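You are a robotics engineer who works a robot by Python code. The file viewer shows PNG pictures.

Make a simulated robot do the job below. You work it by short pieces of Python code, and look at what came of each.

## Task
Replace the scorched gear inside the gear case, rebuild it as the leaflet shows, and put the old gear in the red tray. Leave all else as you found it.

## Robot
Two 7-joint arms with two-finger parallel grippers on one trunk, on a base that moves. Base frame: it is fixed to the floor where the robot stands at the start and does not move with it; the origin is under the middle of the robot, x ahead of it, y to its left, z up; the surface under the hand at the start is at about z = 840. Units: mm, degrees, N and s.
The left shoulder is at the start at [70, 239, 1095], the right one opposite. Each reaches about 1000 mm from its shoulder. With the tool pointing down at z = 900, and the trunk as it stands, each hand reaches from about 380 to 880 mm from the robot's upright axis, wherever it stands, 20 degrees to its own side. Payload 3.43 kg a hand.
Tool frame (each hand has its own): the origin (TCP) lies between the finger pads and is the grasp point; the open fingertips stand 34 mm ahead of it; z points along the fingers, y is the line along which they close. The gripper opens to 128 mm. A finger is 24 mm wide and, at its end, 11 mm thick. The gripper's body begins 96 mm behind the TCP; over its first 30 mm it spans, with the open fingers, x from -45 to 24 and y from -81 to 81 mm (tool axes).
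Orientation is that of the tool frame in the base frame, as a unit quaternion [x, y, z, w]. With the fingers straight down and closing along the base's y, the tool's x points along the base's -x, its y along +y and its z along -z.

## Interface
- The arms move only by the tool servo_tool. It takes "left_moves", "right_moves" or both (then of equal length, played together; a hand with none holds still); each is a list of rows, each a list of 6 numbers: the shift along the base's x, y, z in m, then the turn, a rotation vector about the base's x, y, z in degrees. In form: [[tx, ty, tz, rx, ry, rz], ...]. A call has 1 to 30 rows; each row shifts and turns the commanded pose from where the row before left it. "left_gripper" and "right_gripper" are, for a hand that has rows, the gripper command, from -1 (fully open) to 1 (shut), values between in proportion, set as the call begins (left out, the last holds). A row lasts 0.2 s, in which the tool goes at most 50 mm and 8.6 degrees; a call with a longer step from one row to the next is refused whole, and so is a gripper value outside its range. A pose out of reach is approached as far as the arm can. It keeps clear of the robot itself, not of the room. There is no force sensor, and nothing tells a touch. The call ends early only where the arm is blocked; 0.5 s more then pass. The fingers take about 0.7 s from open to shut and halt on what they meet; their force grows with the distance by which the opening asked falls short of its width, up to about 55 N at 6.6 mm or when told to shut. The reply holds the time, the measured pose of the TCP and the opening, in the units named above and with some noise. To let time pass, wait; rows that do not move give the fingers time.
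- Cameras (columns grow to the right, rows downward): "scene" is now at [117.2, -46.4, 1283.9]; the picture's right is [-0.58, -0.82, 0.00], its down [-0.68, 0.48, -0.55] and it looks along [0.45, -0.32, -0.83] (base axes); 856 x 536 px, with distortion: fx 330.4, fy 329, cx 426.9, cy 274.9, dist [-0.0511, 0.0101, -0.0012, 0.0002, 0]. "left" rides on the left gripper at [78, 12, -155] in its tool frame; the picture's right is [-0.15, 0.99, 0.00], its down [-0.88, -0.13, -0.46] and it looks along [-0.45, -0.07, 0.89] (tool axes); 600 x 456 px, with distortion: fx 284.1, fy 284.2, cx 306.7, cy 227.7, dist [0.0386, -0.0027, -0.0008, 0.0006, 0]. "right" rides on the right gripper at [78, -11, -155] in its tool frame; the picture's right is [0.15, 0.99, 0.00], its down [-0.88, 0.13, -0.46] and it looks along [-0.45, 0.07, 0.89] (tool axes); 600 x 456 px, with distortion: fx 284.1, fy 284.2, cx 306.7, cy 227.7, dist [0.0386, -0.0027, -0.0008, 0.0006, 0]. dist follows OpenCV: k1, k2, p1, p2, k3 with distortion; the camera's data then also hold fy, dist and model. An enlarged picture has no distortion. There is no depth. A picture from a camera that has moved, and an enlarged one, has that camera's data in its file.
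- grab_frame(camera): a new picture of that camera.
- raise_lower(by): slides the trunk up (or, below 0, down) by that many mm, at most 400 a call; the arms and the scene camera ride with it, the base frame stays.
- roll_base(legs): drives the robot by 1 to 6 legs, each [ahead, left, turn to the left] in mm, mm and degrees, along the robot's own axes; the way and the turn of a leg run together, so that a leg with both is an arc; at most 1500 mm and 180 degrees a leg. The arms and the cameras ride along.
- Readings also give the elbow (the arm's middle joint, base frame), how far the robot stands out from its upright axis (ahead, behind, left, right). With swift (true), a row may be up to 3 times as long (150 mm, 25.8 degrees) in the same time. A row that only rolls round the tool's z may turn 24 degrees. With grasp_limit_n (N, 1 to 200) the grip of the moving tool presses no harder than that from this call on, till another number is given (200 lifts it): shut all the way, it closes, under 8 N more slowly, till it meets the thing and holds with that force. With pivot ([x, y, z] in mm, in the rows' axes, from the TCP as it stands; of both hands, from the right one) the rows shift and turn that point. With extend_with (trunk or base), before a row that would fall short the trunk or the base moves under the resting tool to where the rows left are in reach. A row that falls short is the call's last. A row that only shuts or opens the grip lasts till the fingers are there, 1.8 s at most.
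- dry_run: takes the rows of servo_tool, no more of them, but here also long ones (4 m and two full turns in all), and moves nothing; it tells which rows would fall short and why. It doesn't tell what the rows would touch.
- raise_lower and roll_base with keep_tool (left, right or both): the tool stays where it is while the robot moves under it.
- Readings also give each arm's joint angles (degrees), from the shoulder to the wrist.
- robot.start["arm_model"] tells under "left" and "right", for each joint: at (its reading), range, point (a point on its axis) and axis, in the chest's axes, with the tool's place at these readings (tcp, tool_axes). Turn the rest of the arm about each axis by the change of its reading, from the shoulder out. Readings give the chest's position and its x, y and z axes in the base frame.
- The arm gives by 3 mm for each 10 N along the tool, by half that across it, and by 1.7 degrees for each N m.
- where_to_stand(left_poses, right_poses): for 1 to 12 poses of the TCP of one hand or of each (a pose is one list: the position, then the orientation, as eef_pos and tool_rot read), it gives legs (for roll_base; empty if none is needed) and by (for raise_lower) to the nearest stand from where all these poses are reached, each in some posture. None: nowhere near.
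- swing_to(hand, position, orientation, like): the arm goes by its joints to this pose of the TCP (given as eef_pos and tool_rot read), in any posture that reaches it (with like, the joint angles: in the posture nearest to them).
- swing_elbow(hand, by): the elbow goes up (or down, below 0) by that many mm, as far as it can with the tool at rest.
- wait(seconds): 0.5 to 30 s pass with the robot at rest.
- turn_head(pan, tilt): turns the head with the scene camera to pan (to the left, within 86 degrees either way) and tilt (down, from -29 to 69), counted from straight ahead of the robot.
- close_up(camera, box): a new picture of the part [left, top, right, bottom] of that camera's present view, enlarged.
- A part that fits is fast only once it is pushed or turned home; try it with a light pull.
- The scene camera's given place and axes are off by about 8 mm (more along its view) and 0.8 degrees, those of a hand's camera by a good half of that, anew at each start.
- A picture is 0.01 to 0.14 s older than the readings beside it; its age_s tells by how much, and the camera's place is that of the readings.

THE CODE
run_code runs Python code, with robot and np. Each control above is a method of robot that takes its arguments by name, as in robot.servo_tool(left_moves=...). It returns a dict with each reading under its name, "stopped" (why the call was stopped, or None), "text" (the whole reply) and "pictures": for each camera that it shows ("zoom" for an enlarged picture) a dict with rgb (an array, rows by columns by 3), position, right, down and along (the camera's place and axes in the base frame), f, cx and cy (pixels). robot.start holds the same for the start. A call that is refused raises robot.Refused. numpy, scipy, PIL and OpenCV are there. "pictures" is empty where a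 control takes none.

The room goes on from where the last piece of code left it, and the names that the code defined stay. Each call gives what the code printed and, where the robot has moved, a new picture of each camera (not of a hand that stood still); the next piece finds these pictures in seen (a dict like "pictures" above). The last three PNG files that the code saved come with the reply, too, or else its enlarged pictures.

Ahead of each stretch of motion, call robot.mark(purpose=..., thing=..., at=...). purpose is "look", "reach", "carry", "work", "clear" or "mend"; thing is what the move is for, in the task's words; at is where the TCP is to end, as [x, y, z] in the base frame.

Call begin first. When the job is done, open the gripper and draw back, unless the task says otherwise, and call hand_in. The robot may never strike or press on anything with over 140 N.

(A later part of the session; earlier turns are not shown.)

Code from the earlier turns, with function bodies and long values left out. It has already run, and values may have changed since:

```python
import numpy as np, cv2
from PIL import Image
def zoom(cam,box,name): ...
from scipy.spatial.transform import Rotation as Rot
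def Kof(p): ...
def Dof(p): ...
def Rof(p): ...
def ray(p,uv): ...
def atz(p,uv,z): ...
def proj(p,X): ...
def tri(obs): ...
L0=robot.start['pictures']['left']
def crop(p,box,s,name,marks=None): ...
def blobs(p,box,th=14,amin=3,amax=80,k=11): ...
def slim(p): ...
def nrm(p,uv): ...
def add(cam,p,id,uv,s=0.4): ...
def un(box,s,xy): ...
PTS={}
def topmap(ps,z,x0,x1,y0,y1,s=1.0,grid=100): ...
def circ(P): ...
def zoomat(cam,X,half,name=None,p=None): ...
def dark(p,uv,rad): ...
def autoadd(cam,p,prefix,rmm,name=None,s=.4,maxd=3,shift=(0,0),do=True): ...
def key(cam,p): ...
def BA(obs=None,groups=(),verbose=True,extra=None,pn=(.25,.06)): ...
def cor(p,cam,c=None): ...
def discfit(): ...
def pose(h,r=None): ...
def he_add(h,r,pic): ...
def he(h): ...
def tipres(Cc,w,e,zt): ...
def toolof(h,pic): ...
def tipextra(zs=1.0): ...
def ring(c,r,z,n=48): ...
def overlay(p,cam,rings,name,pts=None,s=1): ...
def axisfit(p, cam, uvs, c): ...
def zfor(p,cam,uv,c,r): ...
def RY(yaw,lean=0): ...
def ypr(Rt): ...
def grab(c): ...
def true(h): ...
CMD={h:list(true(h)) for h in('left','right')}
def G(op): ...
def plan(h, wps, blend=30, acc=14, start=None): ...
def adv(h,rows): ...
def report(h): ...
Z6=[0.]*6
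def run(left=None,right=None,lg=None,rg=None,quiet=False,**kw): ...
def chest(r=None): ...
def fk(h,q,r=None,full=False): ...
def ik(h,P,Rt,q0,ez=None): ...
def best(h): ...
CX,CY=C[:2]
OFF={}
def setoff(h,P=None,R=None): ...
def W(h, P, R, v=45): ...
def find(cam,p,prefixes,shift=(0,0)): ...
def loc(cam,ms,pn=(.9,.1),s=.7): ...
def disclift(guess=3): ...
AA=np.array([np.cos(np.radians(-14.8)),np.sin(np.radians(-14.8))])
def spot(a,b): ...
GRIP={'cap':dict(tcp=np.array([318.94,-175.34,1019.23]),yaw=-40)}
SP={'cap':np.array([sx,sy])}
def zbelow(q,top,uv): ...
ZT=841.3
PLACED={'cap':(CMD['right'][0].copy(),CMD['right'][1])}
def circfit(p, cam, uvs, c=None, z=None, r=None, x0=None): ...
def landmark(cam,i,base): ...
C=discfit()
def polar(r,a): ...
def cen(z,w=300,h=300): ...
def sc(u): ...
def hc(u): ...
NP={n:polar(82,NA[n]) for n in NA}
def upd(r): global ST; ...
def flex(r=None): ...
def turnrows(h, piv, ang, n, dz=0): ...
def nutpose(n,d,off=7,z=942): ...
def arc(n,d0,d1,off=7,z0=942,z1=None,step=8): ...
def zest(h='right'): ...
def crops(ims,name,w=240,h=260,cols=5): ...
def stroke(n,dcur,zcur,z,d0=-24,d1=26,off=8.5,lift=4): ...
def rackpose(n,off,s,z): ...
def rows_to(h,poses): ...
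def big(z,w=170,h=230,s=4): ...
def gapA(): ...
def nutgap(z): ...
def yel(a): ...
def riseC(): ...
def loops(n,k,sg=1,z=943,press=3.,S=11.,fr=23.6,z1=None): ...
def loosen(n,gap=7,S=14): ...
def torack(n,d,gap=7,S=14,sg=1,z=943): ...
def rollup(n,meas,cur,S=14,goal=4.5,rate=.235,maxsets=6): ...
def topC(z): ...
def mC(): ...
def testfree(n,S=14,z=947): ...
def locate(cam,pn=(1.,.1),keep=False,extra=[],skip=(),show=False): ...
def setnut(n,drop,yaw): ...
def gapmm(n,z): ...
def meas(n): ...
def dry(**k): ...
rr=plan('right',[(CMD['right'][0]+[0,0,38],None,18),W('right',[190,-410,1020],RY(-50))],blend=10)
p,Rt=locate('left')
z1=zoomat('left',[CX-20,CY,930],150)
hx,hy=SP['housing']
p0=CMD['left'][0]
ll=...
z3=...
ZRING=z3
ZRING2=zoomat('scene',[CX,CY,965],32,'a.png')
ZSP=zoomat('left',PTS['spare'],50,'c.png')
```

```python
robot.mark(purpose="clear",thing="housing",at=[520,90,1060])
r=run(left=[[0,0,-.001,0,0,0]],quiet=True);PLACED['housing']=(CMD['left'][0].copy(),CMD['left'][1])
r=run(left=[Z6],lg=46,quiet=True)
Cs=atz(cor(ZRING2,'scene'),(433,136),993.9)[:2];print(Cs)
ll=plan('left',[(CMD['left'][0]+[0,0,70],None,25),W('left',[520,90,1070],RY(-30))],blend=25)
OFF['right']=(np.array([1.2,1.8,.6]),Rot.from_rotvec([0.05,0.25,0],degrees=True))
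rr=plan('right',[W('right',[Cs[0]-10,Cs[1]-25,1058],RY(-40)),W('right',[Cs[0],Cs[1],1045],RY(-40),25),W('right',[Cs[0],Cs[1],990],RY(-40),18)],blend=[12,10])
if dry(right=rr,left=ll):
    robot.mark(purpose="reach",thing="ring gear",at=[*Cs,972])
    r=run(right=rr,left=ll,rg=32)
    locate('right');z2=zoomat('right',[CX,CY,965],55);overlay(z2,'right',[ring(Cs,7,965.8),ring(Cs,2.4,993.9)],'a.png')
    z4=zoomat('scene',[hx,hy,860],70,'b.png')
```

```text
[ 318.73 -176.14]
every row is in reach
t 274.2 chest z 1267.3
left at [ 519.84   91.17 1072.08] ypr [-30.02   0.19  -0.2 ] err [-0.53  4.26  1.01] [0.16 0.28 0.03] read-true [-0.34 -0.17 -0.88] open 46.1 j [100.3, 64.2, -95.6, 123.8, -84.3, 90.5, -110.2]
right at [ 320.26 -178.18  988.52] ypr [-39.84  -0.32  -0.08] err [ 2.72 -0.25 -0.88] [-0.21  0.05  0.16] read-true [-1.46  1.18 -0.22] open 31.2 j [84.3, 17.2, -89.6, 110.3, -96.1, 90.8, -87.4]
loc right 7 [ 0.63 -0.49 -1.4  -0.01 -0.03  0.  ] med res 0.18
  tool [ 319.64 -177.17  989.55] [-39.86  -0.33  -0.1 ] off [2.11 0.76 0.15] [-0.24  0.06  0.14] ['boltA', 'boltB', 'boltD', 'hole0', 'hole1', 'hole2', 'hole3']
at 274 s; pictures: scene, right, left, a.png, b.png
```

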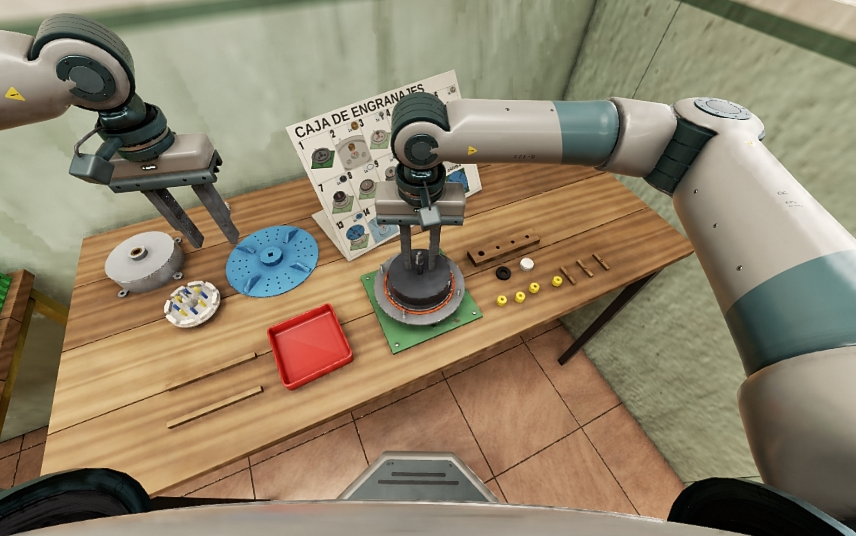

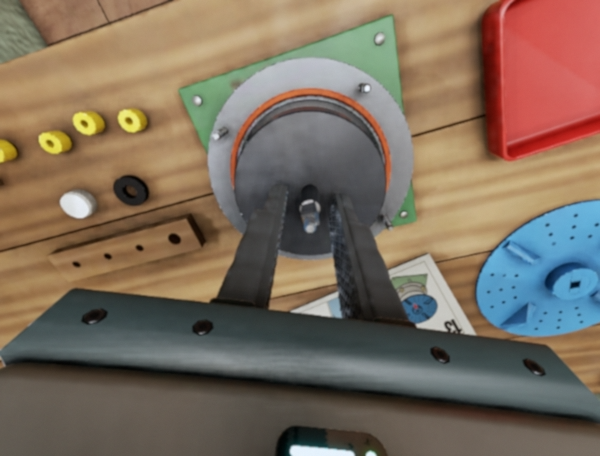

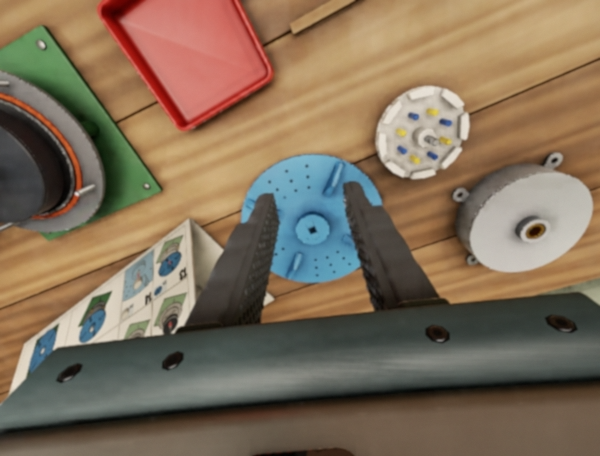

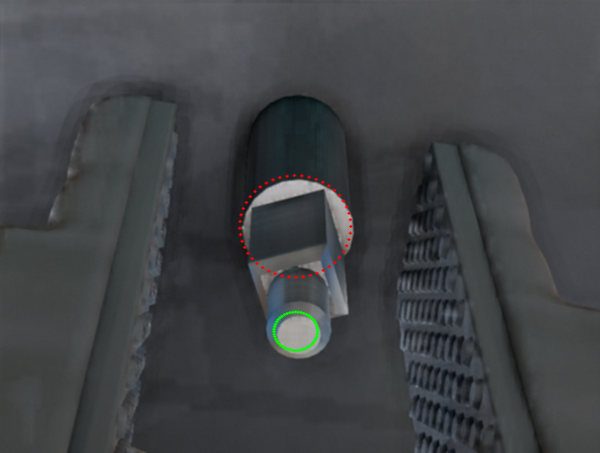

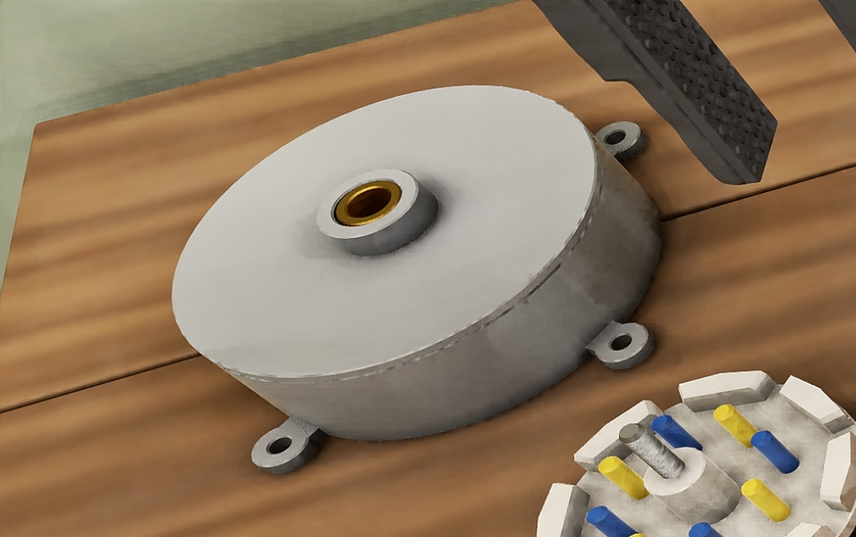

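```python
setoff('right');OFF['right']=(OFF['right'][0]+[-.2,.2,.3],Rot.from_rotvec([-.05,.15,.05],degrees=True))
robot.mark(purpose="reach",thing="ring gear",at=[*Cs,972])
r=run(right=plan('right',[W('right',[*Cs,972],RY(-40),8)]),rg=24)
robot.mark(purpose="work",thing="ring gear",at=[*Cs,984])
r=run(right=[Z6],rg=0)
p,Rt=locate('right');z1=zoomat('right',[CX-20,CY,930],150);z2=zoomat('right',[CX,CY,965],55)
GRIP['ring']=dict(tcp=p,R=Rt,cmd=(CMD['right'][0].copy(),CMD['right'][1]),img=z1,img2=z2,sc=zoomat('scene',[CX,CY,925],75))
r=run(right=[[0,0,.002,0,0,0],[0,0,.003,0,0,0],[0,0,.004,0,0,0],[0,0,.003,0,0,0]])
z3=zoomat('scene',[CX,CY,925],75,'a.png');z4=zoomat('right',[CX,CY,977],55)
Image.fromarray(np.hstack([z2['rgb'],z4['rgb']])).save('b.png');zoomat('left',[CX+20,CY+40,910],70,'c.png');
```

```text
off right [2.11 0.76 0.15] [-0.24  0.06  0.14]
t 275.2 chest z 1267.3
right at [ 319.86 -175.67  971.56] ypr [-39.8   -0.21  -0.13] err [3.03 1.43 0.01] [-0.29  0.08  0.25] read-true [-1.56  0.87  0.04] open 23.4 j [82.9, 17.0, -90.6, 110.1, -97.8, 89.9, -87.4]
t 275.8 chest z 1267.2
right at [ 319.79 -175.83  971.52] ypr [-39.8   -0.18  -0.14] err [ 2.96  1.27 -0.03] [-0.27  0.1   0.25] read-true [-1.59  0.93  0.08] open 13.1 j [82.9, 17.0, -90.6, 110.1, -97.8, 89.9, -87.4]
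loc right 7 [ 0.31 -0.51 -0.87 -0.02 -0.06  0.02] med res 0.14
  tool [ 319.16 -175.3   972.08] [-39.85  -0.2   -0.18] off [2.33 1.8  0.53] [-0.32  0.11  0.2 ] ['boltA', 'boltB', 'boltD', 'hole0', 'hole1', 'hole2', 'hole3']
t 277.0 chest z 1267.2
right at [ 319.09 -175.41  983.35] ypr [-39.88  -0.13  -0.16] err [ 2.26  1.69 -0.2 ] [-0.26  0.15  0.17] read-true [-0.59 -0.79 -0.65] open 13.1 j [83.8, 17.0, -89.9, 110.3, -96.6, 90.6, -87.3]
at 277 s; pictures: scene, right, a.png, b.png, c.png
```

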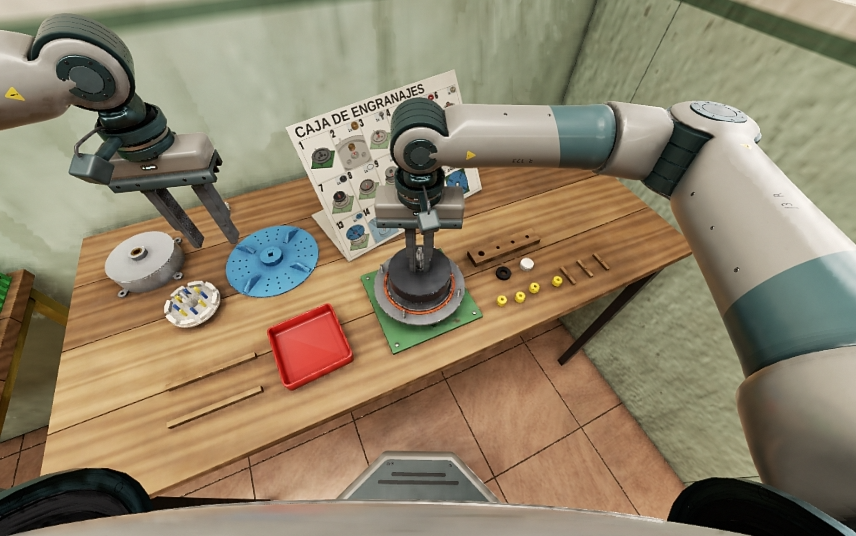

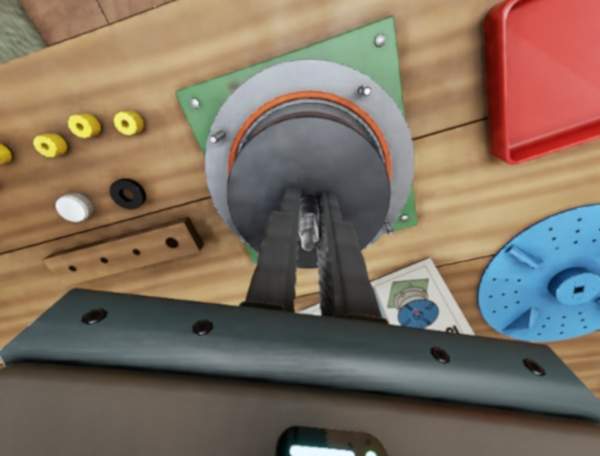

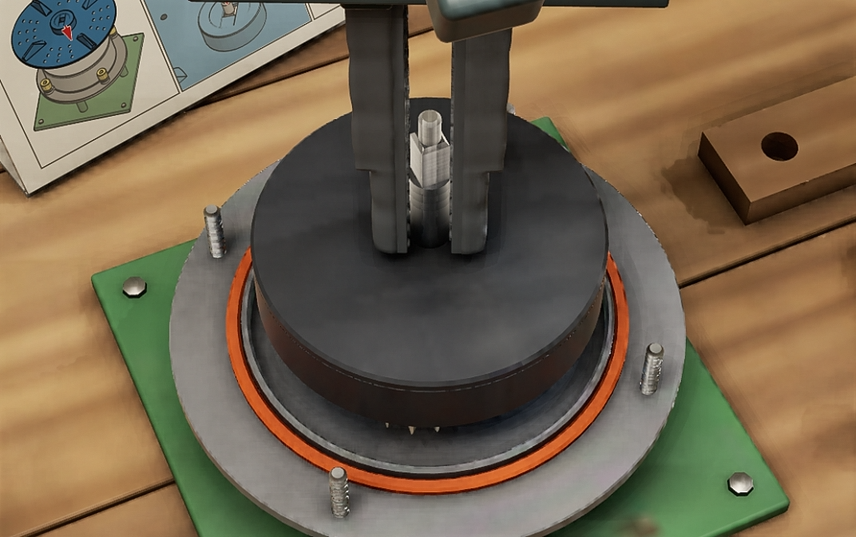

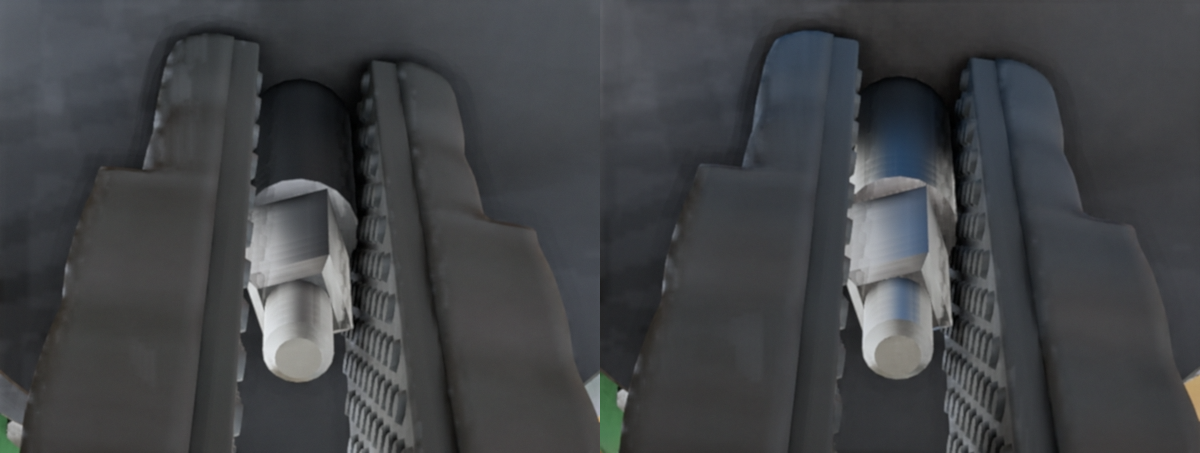

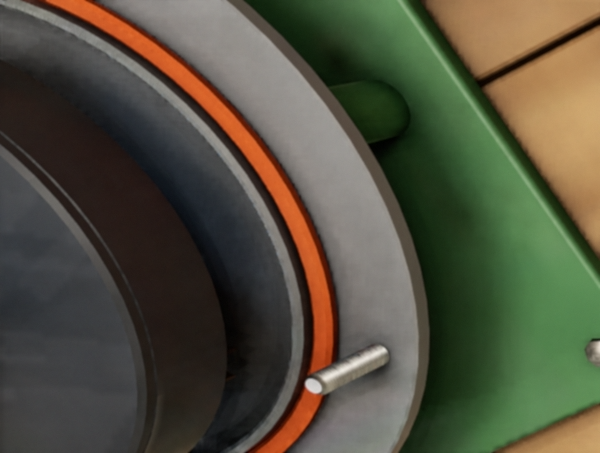

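```python
p0=CMD['right'][0]
rr=plan('right',[(p0+[0,0,18],None,7),(p0+[0,0,52],None,18),(np.array([225,-400,1040.]),None,35)],blend=[2,14])
if dry(right=rr):
    robot.mark(purpose="carry",thing="ring gear",at=[225,-400,1040])
    r=run(right=rr)
    locate('scene');ZG=zoomat('scene',[CX,CY,912],50,'a.png');ZGl=zoomat('left',[CX,CY,912],70,'b.png');ZGr=zoomat('right',[CX,CY,912],70,'c.png')
```

```text
every row is in reach
t 280.4 chest z 1268.3
right at [ 226.58 -398.44 1039.9 ] ypr [-40.21  -0.09  -0.09] err [ 1.58  1.56 -0.1 ] [-0.17  0.14 -0.16] read-true [-0.28 -0.66 -2.2 ] open 13.1 j [87.1, 43.9, -84.2, 108.5, -91.1, 94.1, -115.7]
loc scene 5 [ 0.06  0.17 -0.07 -0.03  0.02  0.  ] med res 0.2
at 280 s; pictures: scene, right, a.png, b.png, c.png
```

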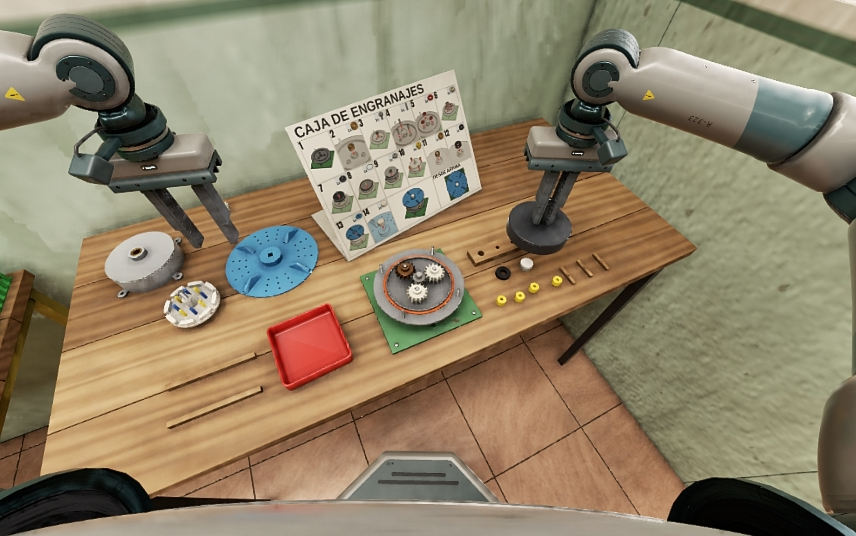

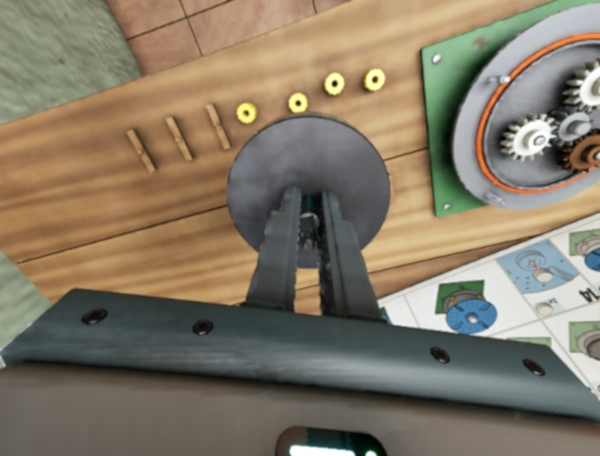

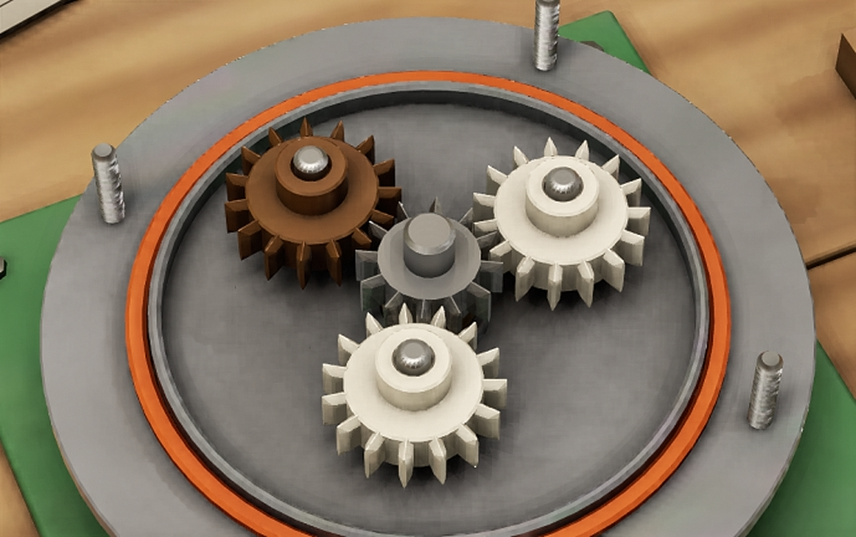

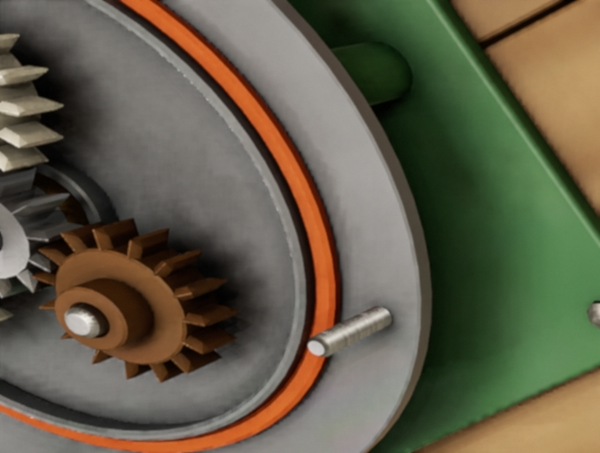

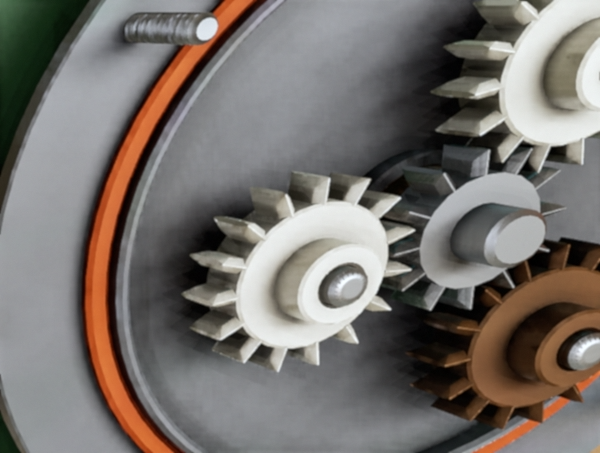

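```python
locate('left');locate('right')
sG=cor(ZG,'scene');lG=cor(ZGl,'left');rG=cor(ZGr,'right')
PIN,e=tri([(sG,(310,155)),(lG,(76,321)),(rG,(590,355))]);print(PIN,e,np.linalg.norm(PIN[:2]-C[:2]),np.degrees(np.arctan2(*(PIN-C)[1::-1])))
P2,e=tri([(sG,(564,179)),(rG,(351,289))]);print(P2,e,np.linalg.norm(P2[:2]-C[:2]),np.degrees(np.arctan2(*(P2-C)[1::-1])))
SUN,e=tri([(sG,(429,229)),(rG,(521,240))]);print(SUN,e)
P3=atz(sG,(414,353),P2[2]);print(P3,np.linalg.norm(P3[:2]-C[:2]),np.degrees(np.arctan2(*(P3-C)[1::-1])))
print('hub top');circfit(ZG,'scene',[(275,166),(347,166),(311,138),(311,196)],c=PIN,x0=925)
print('face');circfit(ZG,'scene',[(245,192),(379,192),(313,245),(265,230),(360,230)],c=PIN,x0=917)
print('white hub top');circfit(ZG,'scene',[(376,361),(451,361),(413,330),(413,393)],c=P3,x0=925)
print('white face');circfit(ZG,'scene',[(343,384),(483,384),(413,441),(363,424),(463,424)],c=P3,x0=917)
a=topmap([sG],917,CX-62,CX+62,CY-62,CY+62,8,0)[0];Image.fromarray(a).save('a.png')
```

```text
loc left 2 [ 0.43  0.39  0.02 -0.    0.03 -0.04] med res 0.25
  tool [ 520.07   90.22 1072.07] [-30.1    0.14  -0.03] off [-0.3   3.31  1.01] [ 0.28  0.15 -0.05] ['boltA', 'boltD']
loc right 2 [ 0.24  0.36  0.04 -0.01  0.    0.03] med res 0.17
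  tool [ 227.03 -398.43 1040.04] [-40.24  -0.1   -0.07] off [2.03 1.57 0.04] [-0.17  0.12 -0.19] ['boltB', 'boltC']
[ 351.68 -167.03  928.79] [np.float64(0.47105393675207846), np.float64(1.0941844685411966), np.float64(0.6922993652426586)] 33.61188208769641 15.106583285859653
[ 310.47 -208.48  928.7 ] [np.float64(0.3789919404872986), np.float64(0.3789919404873119)] 33.847921811504875 -105.0055353817326
[ 319.26 -175.84  927.8 ] [np.float64(0.08034917401451681), np.float64(0.08034917401443632)]
[ 294.78 -151.78  928.7 ] 34.264810490442194 135.5258765514728
hub top
c [ 351.68 -167.03] z 925.00 r 8.36 res 0.06
face
c [ 351.68 -167.03] z 915.65 r 15.72 res 0.27
white hub top
c [ 294.78 -151.78] z 925.34 r 8.27 res 0.14
white face
c [ 294.78 -151.78] z 917.15 r 15.66 res 0.31
at 280 s; pictures: a.png
```

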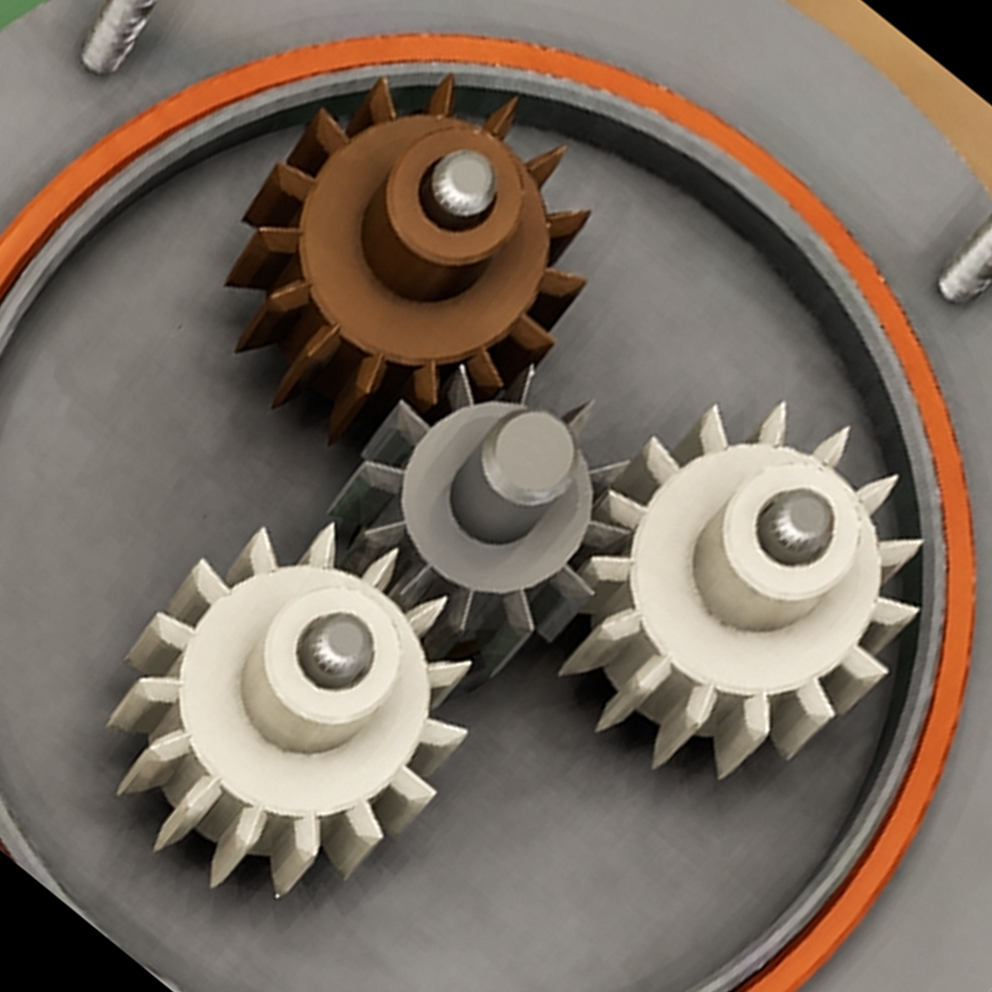

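```python
PIN=np.r_[polar(33.75,15.0),928.7]
pl=dict(slim(L0));pl.update({k:ZSP[k] for k in('position','right','down','along')});pl=cor(pl,'left')
print('wall a',[round((atz(pl,u,0)[:2]-C[:2])@AA,1) for u in[(525,130),(598,121)]],'edge a',[round((atz(pl,u,ZT)[:2]-C[:2])@AA,1) for u in[(2,362),(40,358)]])
ZTR=zoomat('scene',[372,65,850],65,'b.png');ZTL=zoomat('left',[372,65,850],110,'c.png')
OFF['left']=(np.array([-.3,3.1,.1]),Rot.from_rotvec([.3,.1,0],degrees=True))
ll=plan('left',[W('left',[PIN[0]+8,PIN[1]+15,1020],RY(-15)),W('left',[*PIN[:2],1000],RY(-15),25),W('left',[*PIN[:2],972],RY(-15),16)],blend=[20,8])
if dry(left=ll):
    robot.mark(purpose="reach",thing="scorched gear",at=[*PIN[:2],952])
    r=run(left=ll,lg=28)
    locate('left');ZOL=zoomat('left',[*PIN[:2],920],55);overlay(ZOL,'left',[ring(PIN,8.3,925.2),ring(PIN,2.2,928.7,16),ring(PIN,15.7,916.8)],'a.png',[[*(PIN[:2]+21*np.array([np.cos(a),np.sin(a)])),916] for a in np.radians(14.5+24*np.arange(15))],s=1.5)
```

```text
wall a [np.float64(527.3), np.float64(537.3)] edge a [np.float64(490.4), np.float64(491.7)]
every row is in reach
t 284.0 chest z 1264.5
left at [ 352.62 -167.29  972.25] ypr [-15.05  -0.01  -0.18] err [0.48 2.87 0.35] [ 0.12  0.14 -0.05] read-true [-1.22 -0.01 -1.45] open 27.9 j [89.9, 21.6, -98.6, 110.1, -93.4, 81.7, -65.9]
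loc left 5 [ 0.01 -0.48 -0.65 -0.01 -0.1   0.02] med res 0.39
  tool [ 351.87 -167.29  972.62] [-15.12  -0.01  -0.26] off [-0.26  2.86  0.72] [ 0.04  0.16 -0.12] ['boltB', 'boltD', 'hole0', 'hole1', 'hole2']
at 284 s; pictures: scene, left, b.png, c.png, a.png
```

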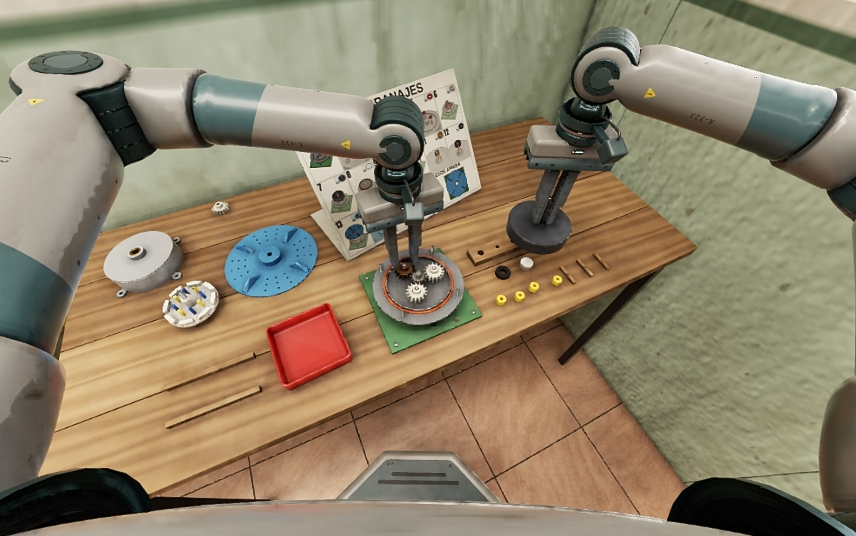

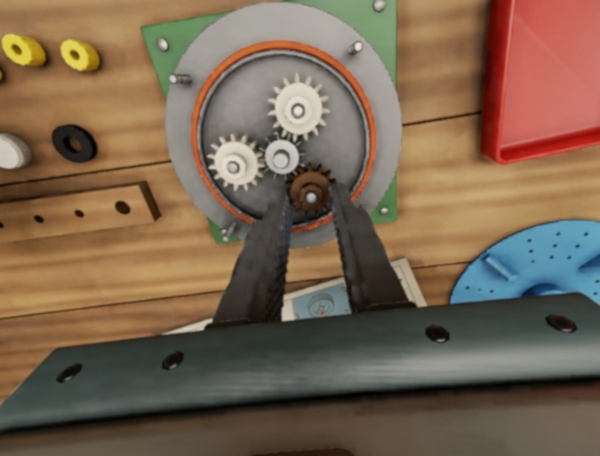

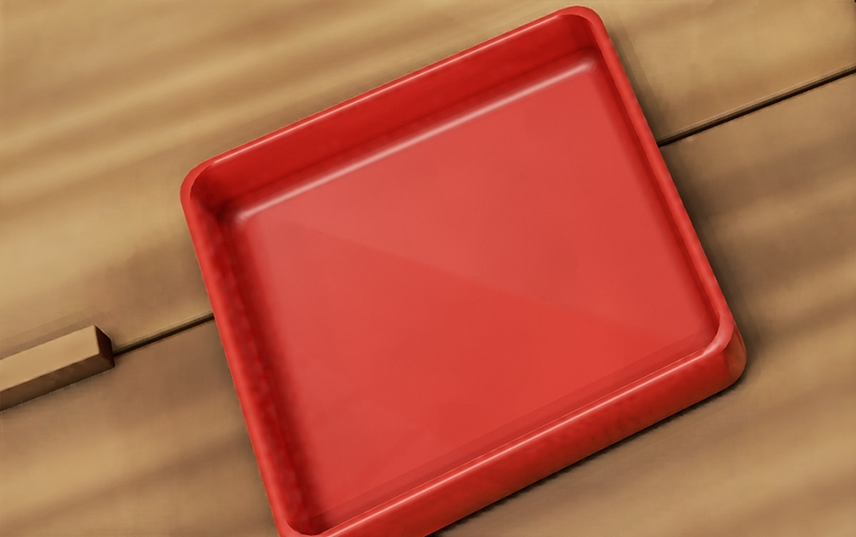

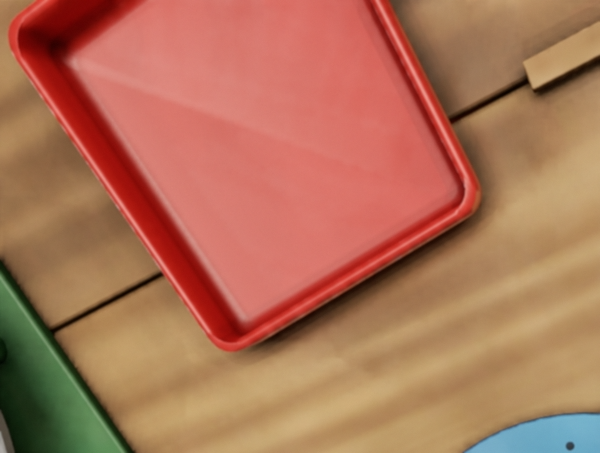

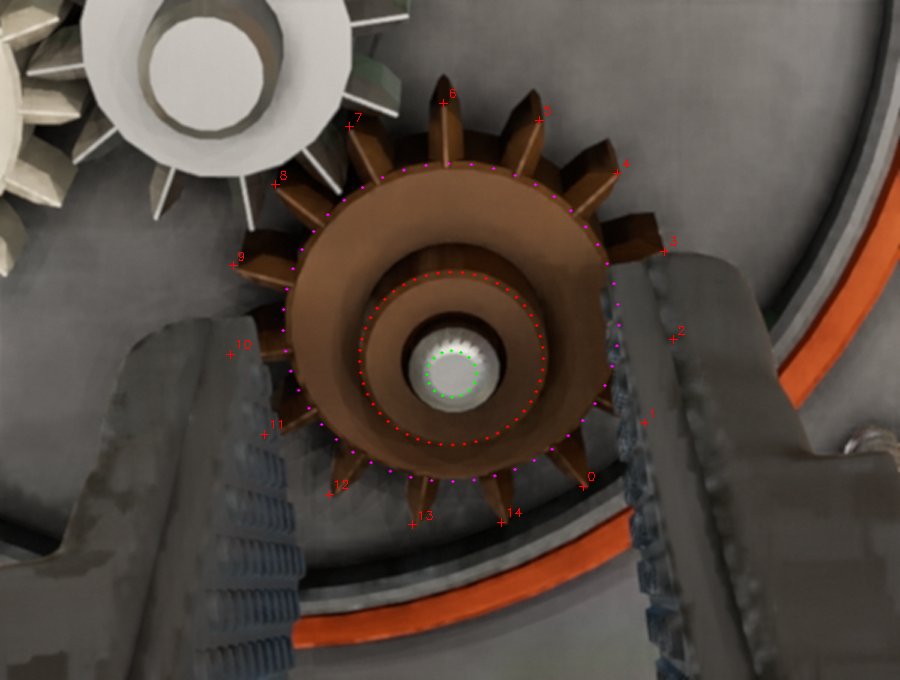

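```python
ZALL=zoomat('left',[CX,CY,917],95)
tc=[tri([(cor(ZTR,'scene'),a),(cor(ZTL,'left'),b)]) for a,b in[((592,8),(228,349)),((186,178),(478,205))]];print(tc)
zr=np.mean([t[0][2] for t in tc]);cs=np.array([atz(cor(ZTR,'scene'),u,zr) for u in[(592,8),(186,178),(728,345)]]);TR=(cs[1]+cs[2])/2;print(cs,TR)
setoff('left');OFF['left']=(OFF['left'][0]-[0,0,.3],Rot.from_rotvec([.2,.1,-.05],degrees=True))
robot.mark(purpose="reach",thing="scorched gear",at=[*PIN[:2],952.5])
r=run(left=plan('left',[W('left',[*PIN[:2],952.5],RY(-15),8)]),lg=25)
robot.mark(purpose="work",thing="scorched gear",at=[*PIN[:2],968])
r=run(left=[Z6],lg=0)
p,Rt=locate('left');z1=zoomat('left',[*PIN[:2],920],55)
GRIP['old']=dict(tcp=p,R=Rt,cmd=(CMD['left'][0].copy(),CMD['left'][1]),img=z1)
r=run(left=[[0,0,.002,0,0,0],[0,0,.003,0,0,0],[0,0,.004,0,0,0],[0,0,.004,0,0,0],[0,0,.002,0,0,0]])
z3=zoomat('scene',[CX,CY,912],50,'a.png');z2=zoomat('left',[*PIN[:2],935],55)
Image.fromarray(np.hstack([z1['rgb'],z2['rgb']])).save('b.png')
```

```text
[(array([409.1 , -14.03, 865.6 ]), [np.float64(1.1413224836682214), np.float64(1.1413224836682623)]), (array([434.73, 108.47, 866.04]), [np.float64(0.24838877734177667), np.float64(0.24838877734179213)])]
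[[409.57 -15.06 865.82]
 [434.82 108.73 865.82]
 [287.35  11.71 865.82]] [361.08  60.22 865.82]
off left [-0.26  2.86  0.72] [ 0.04  0.16 -0.12]
t 285.0 chest z 1264.5
left at [ 352.66 -166.66  951.67] ypr [-15.16   0.03  -0.05] err [ 0.57  3.26 -0.4 ] [ 0.16  0.14 -0.21] read-true [-1.86 -0.04 -0.77] open 24.8 j [88.2, 21.5, -99.7, 109.7, -95.4, 80.7, -65.9]
t 285.6 chest z 1264.5
left at [ 353.11 -166.71  951.92] ypr [-15.15   0.06  -0.  ] err [ 1.02  3.21 -0.16] [ 0.21  0.16 -0.2 ] read-true [-1.81 -0.09 -0.82] open 15.7 j [88.2, 21.5, -99.7, 109.6, -95.4, 80.7, -66.1]
loc left 5 [ 0.16 -0.6  -0.64 -0.02 -0.1  -0.05] med res 0.34
  tool [ 352.34 -166.54  952.24] [-15.16   0.06  -0.12] off [0.25 3.38 0.17] [ 0.1   0.19 -0.21] ['boltB', 'boltD', 'hole0', 'hole1', 'hole2']
t 287.0 chest z 1264.5
left at [ 352.52 -167.51  967.07] ypr [-15.08   0.18  -0.03] err [ 0.42  2.41 -0.01] [ 0.21  0.28 -0.13] read-true [-0.92 -0.39 -0.27] open 15.7 j [89.4, 21.5, -98.7, 109.9, -93.9, 81.7, -66.0]
at 287 s; pictures: scene, left, a.png, b.png
```

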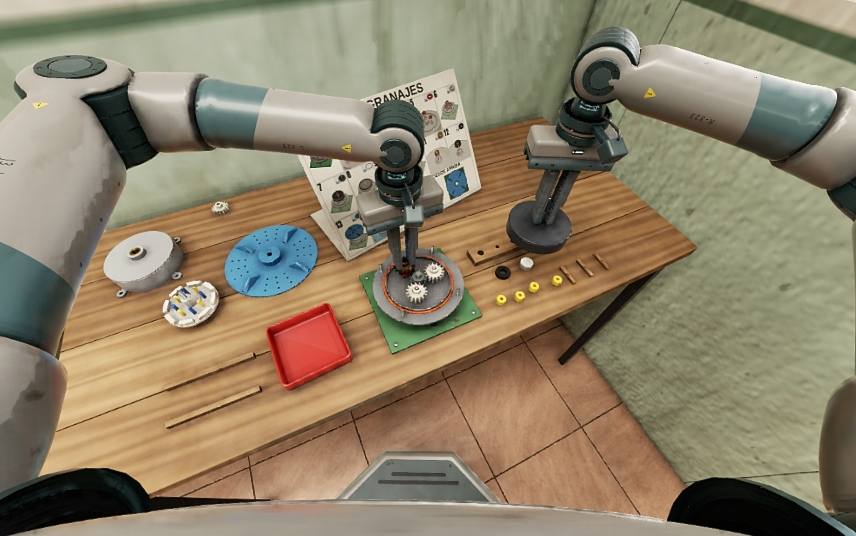

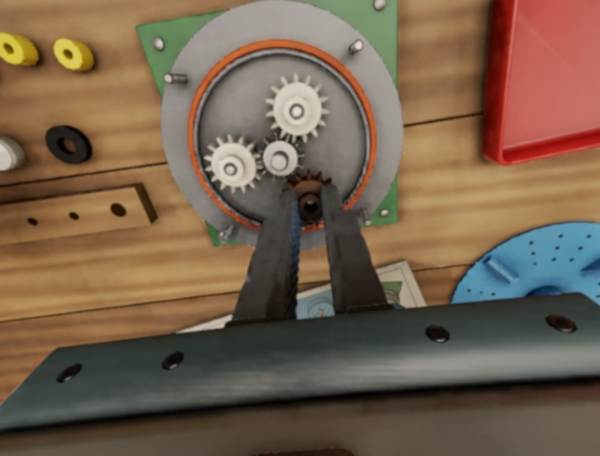

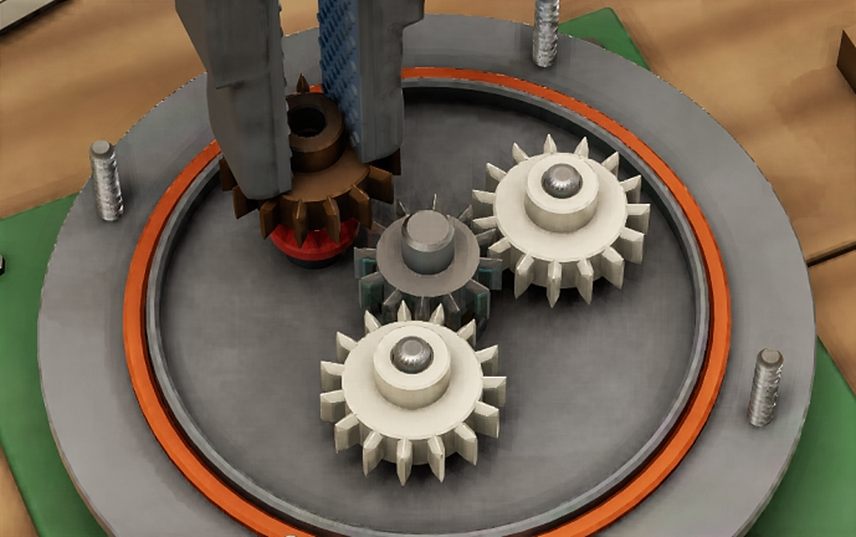

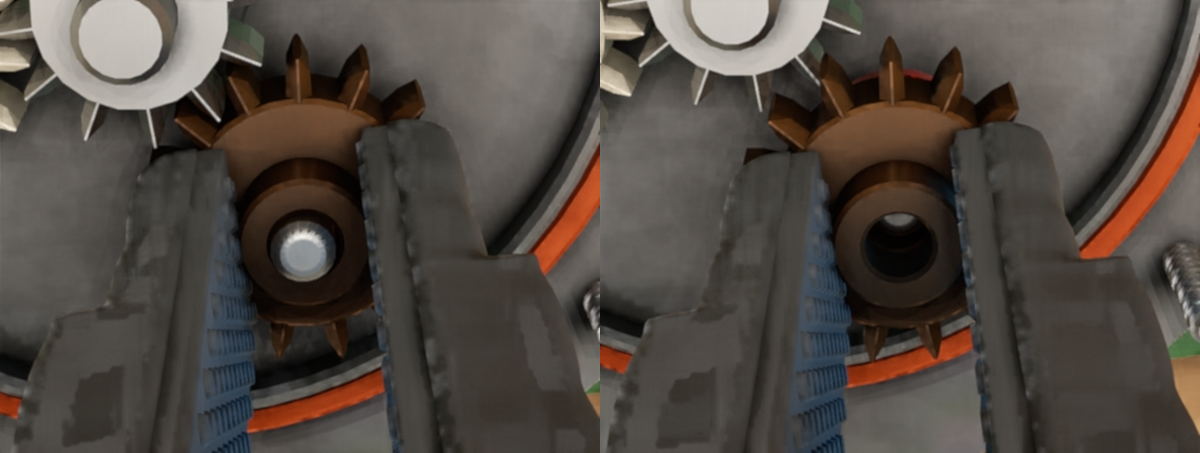

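```python
p0=CMD['left'][0];tx,ty=TR[:2]
ll=plan('left',[(p0+[0,0,14],None,8),(p0+[0,0,40],None,22),W('left',[tx,ty-25,1000],RY(-15)),W('left',[tx,ty,950],RY(-15)),W('left',[tx,ty,899],RY(-15),22),W('left',[tx,ty,893],RY(-15),4)],blend=[2,12,35,20,2])
if dry(left=ll):
    robot.mark(purpose="carry",thing="scorched gear",at=[tx,ty,893])
    r=run(left=ll)
    locate('scene');ZE=zoomat('scene',[CX,CY,912],50,'a.png');z4=zoomat('scene',[tx,ty,850],60,'b.png');z2=zoomat('left',[tx,ty,850],70,'c.png')
```

```text
every row is in reach
t 290.8 chest z 1265.0
left at [361.05  62.37 893.92] ypr [-15.21   0.14  -0.04] err [-0.3   5.02  1.35] [ 0.19  0.24 -0.26] read-true [ 0.35 -1.17 -2.22] open 15.7 j [81.2, 49.2, -107.9, 139.1, -112.9, 78.6, -61.6]
loc scene 5 [ 0.07  0.18 -0.06 -0.03  0.02 -0.  ] med res 0.18
at 291 s; pictures: scene, left, a.png, b.png, c.png
```

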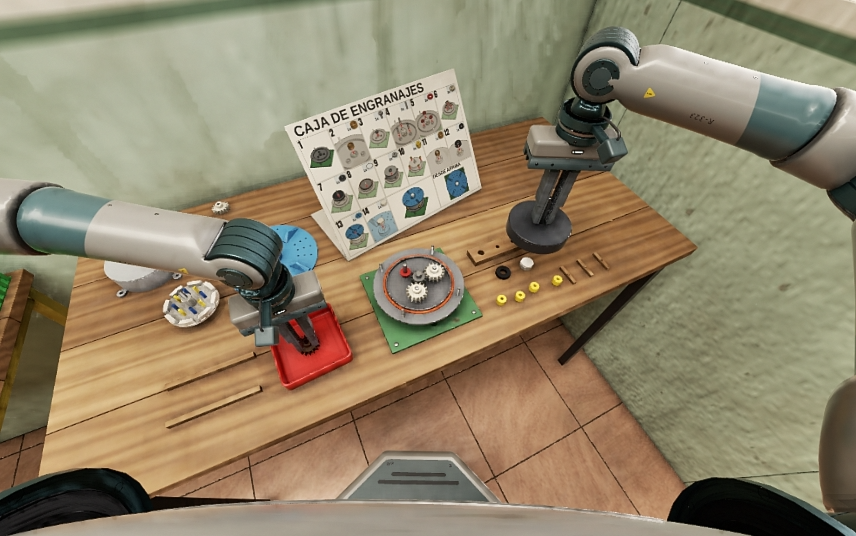

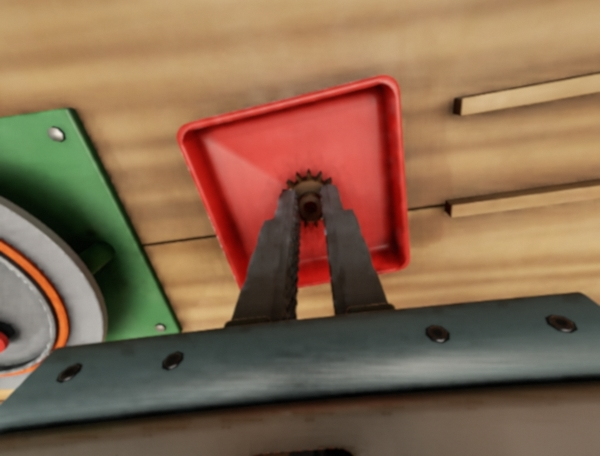

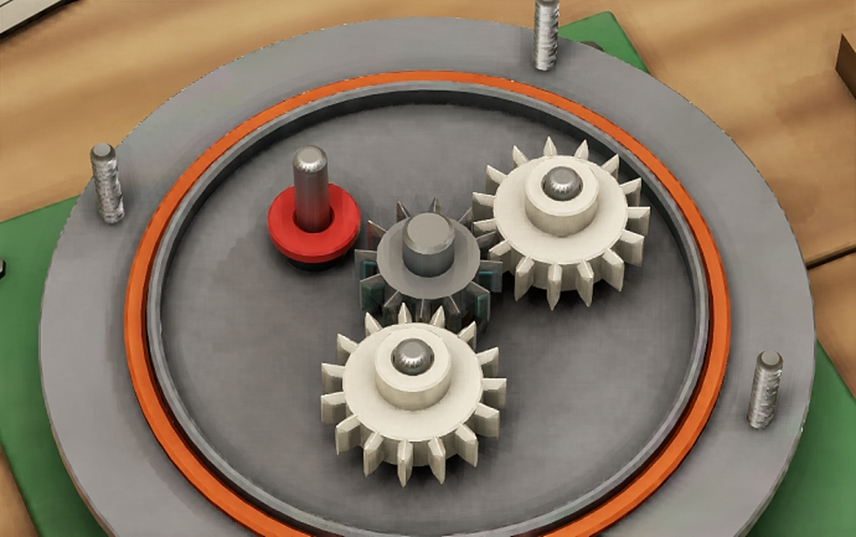

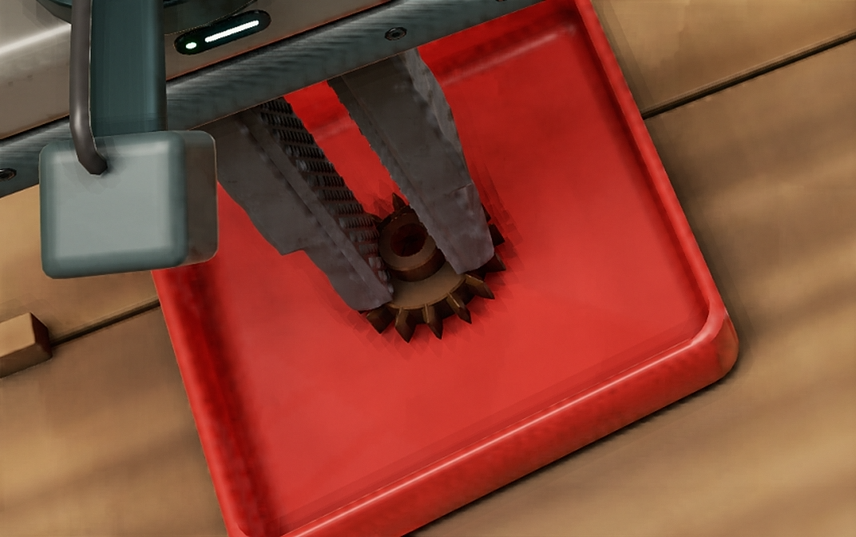

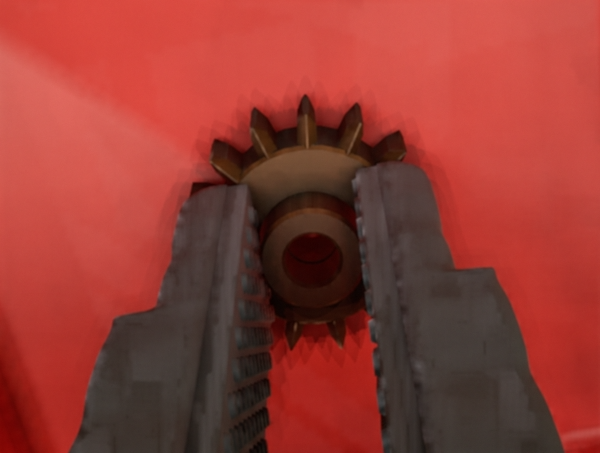

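```python
robot.mark(purpose="clear",thing="scorched gear",at=[tx,ty,960])
r=run(left=[[0,0,-.0012,0,0,0]],quiet=True);r=run(left=[Z6],lg=30,quiet=True)
print(atz(cor(ZSP,'left'),(289,219),862.6),PTS['spare'])
SG=np.r_[(atz(cor(ZSP,'left'),(289,219),862.6)[:2]+PTS['spare'][:2])/2,862.6]
GT=np.array([4.,0,28.]);RS=RY(-15,12);PG=SG-RS.apply(GT);print(PG)
OFF['left']=(np.array([0,3.4,.3]),Rot.from_rotvec([.2,.15,-.1],degrees=True))
ll=plan('left',[(CMD['left'][0]+[0,0,30],None,18),(CMD['left'][0]+[15,0,90],None),W('left',PG+[-45,0,85],RS),W('left',PG+[0,0,45],RS,25),W('left',PG+[0,0,20],RS,14)],blend=[4,35,25,10])
if dry(left=ll) and dry(left=ll+[[0,0,-.022,0,0,0]]):
    robot.mark(purpose="reach",thing="new gear",at=PG.tolist())
    r=run(left=ll)
    ZS1=zoomat('left',SG,55);overlay(ZS1,'left',[ring(SG,8.3,862.6),ring(SG,4.3,862.6),ring(SG,15.7,854.2)],'a.png',s=1.5);zoomat('scene',SG+[0,0,40],80,'b.png')
```

```text
[850.21  58.95 862.6 ] [853.32  57.61 861.12]
[849.92  58.77 890.82]
every row is in reach
every row is in reach
t 297.0 chest z 1264.0
left at [849.18  59.07 910.86] ypr [-14.94 -11.86  -0.11] err [-0.74  3.7   0.34] [ 0.13  0.31 -0.06] read-true [-0.18 -0.97 -0.86] open 29.7 j [84.3, 47.3, -100.7, 57.9, -93.0, 65.5, -141.6]
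at 297 s; pictures: scene, left, a.png, b.png
```

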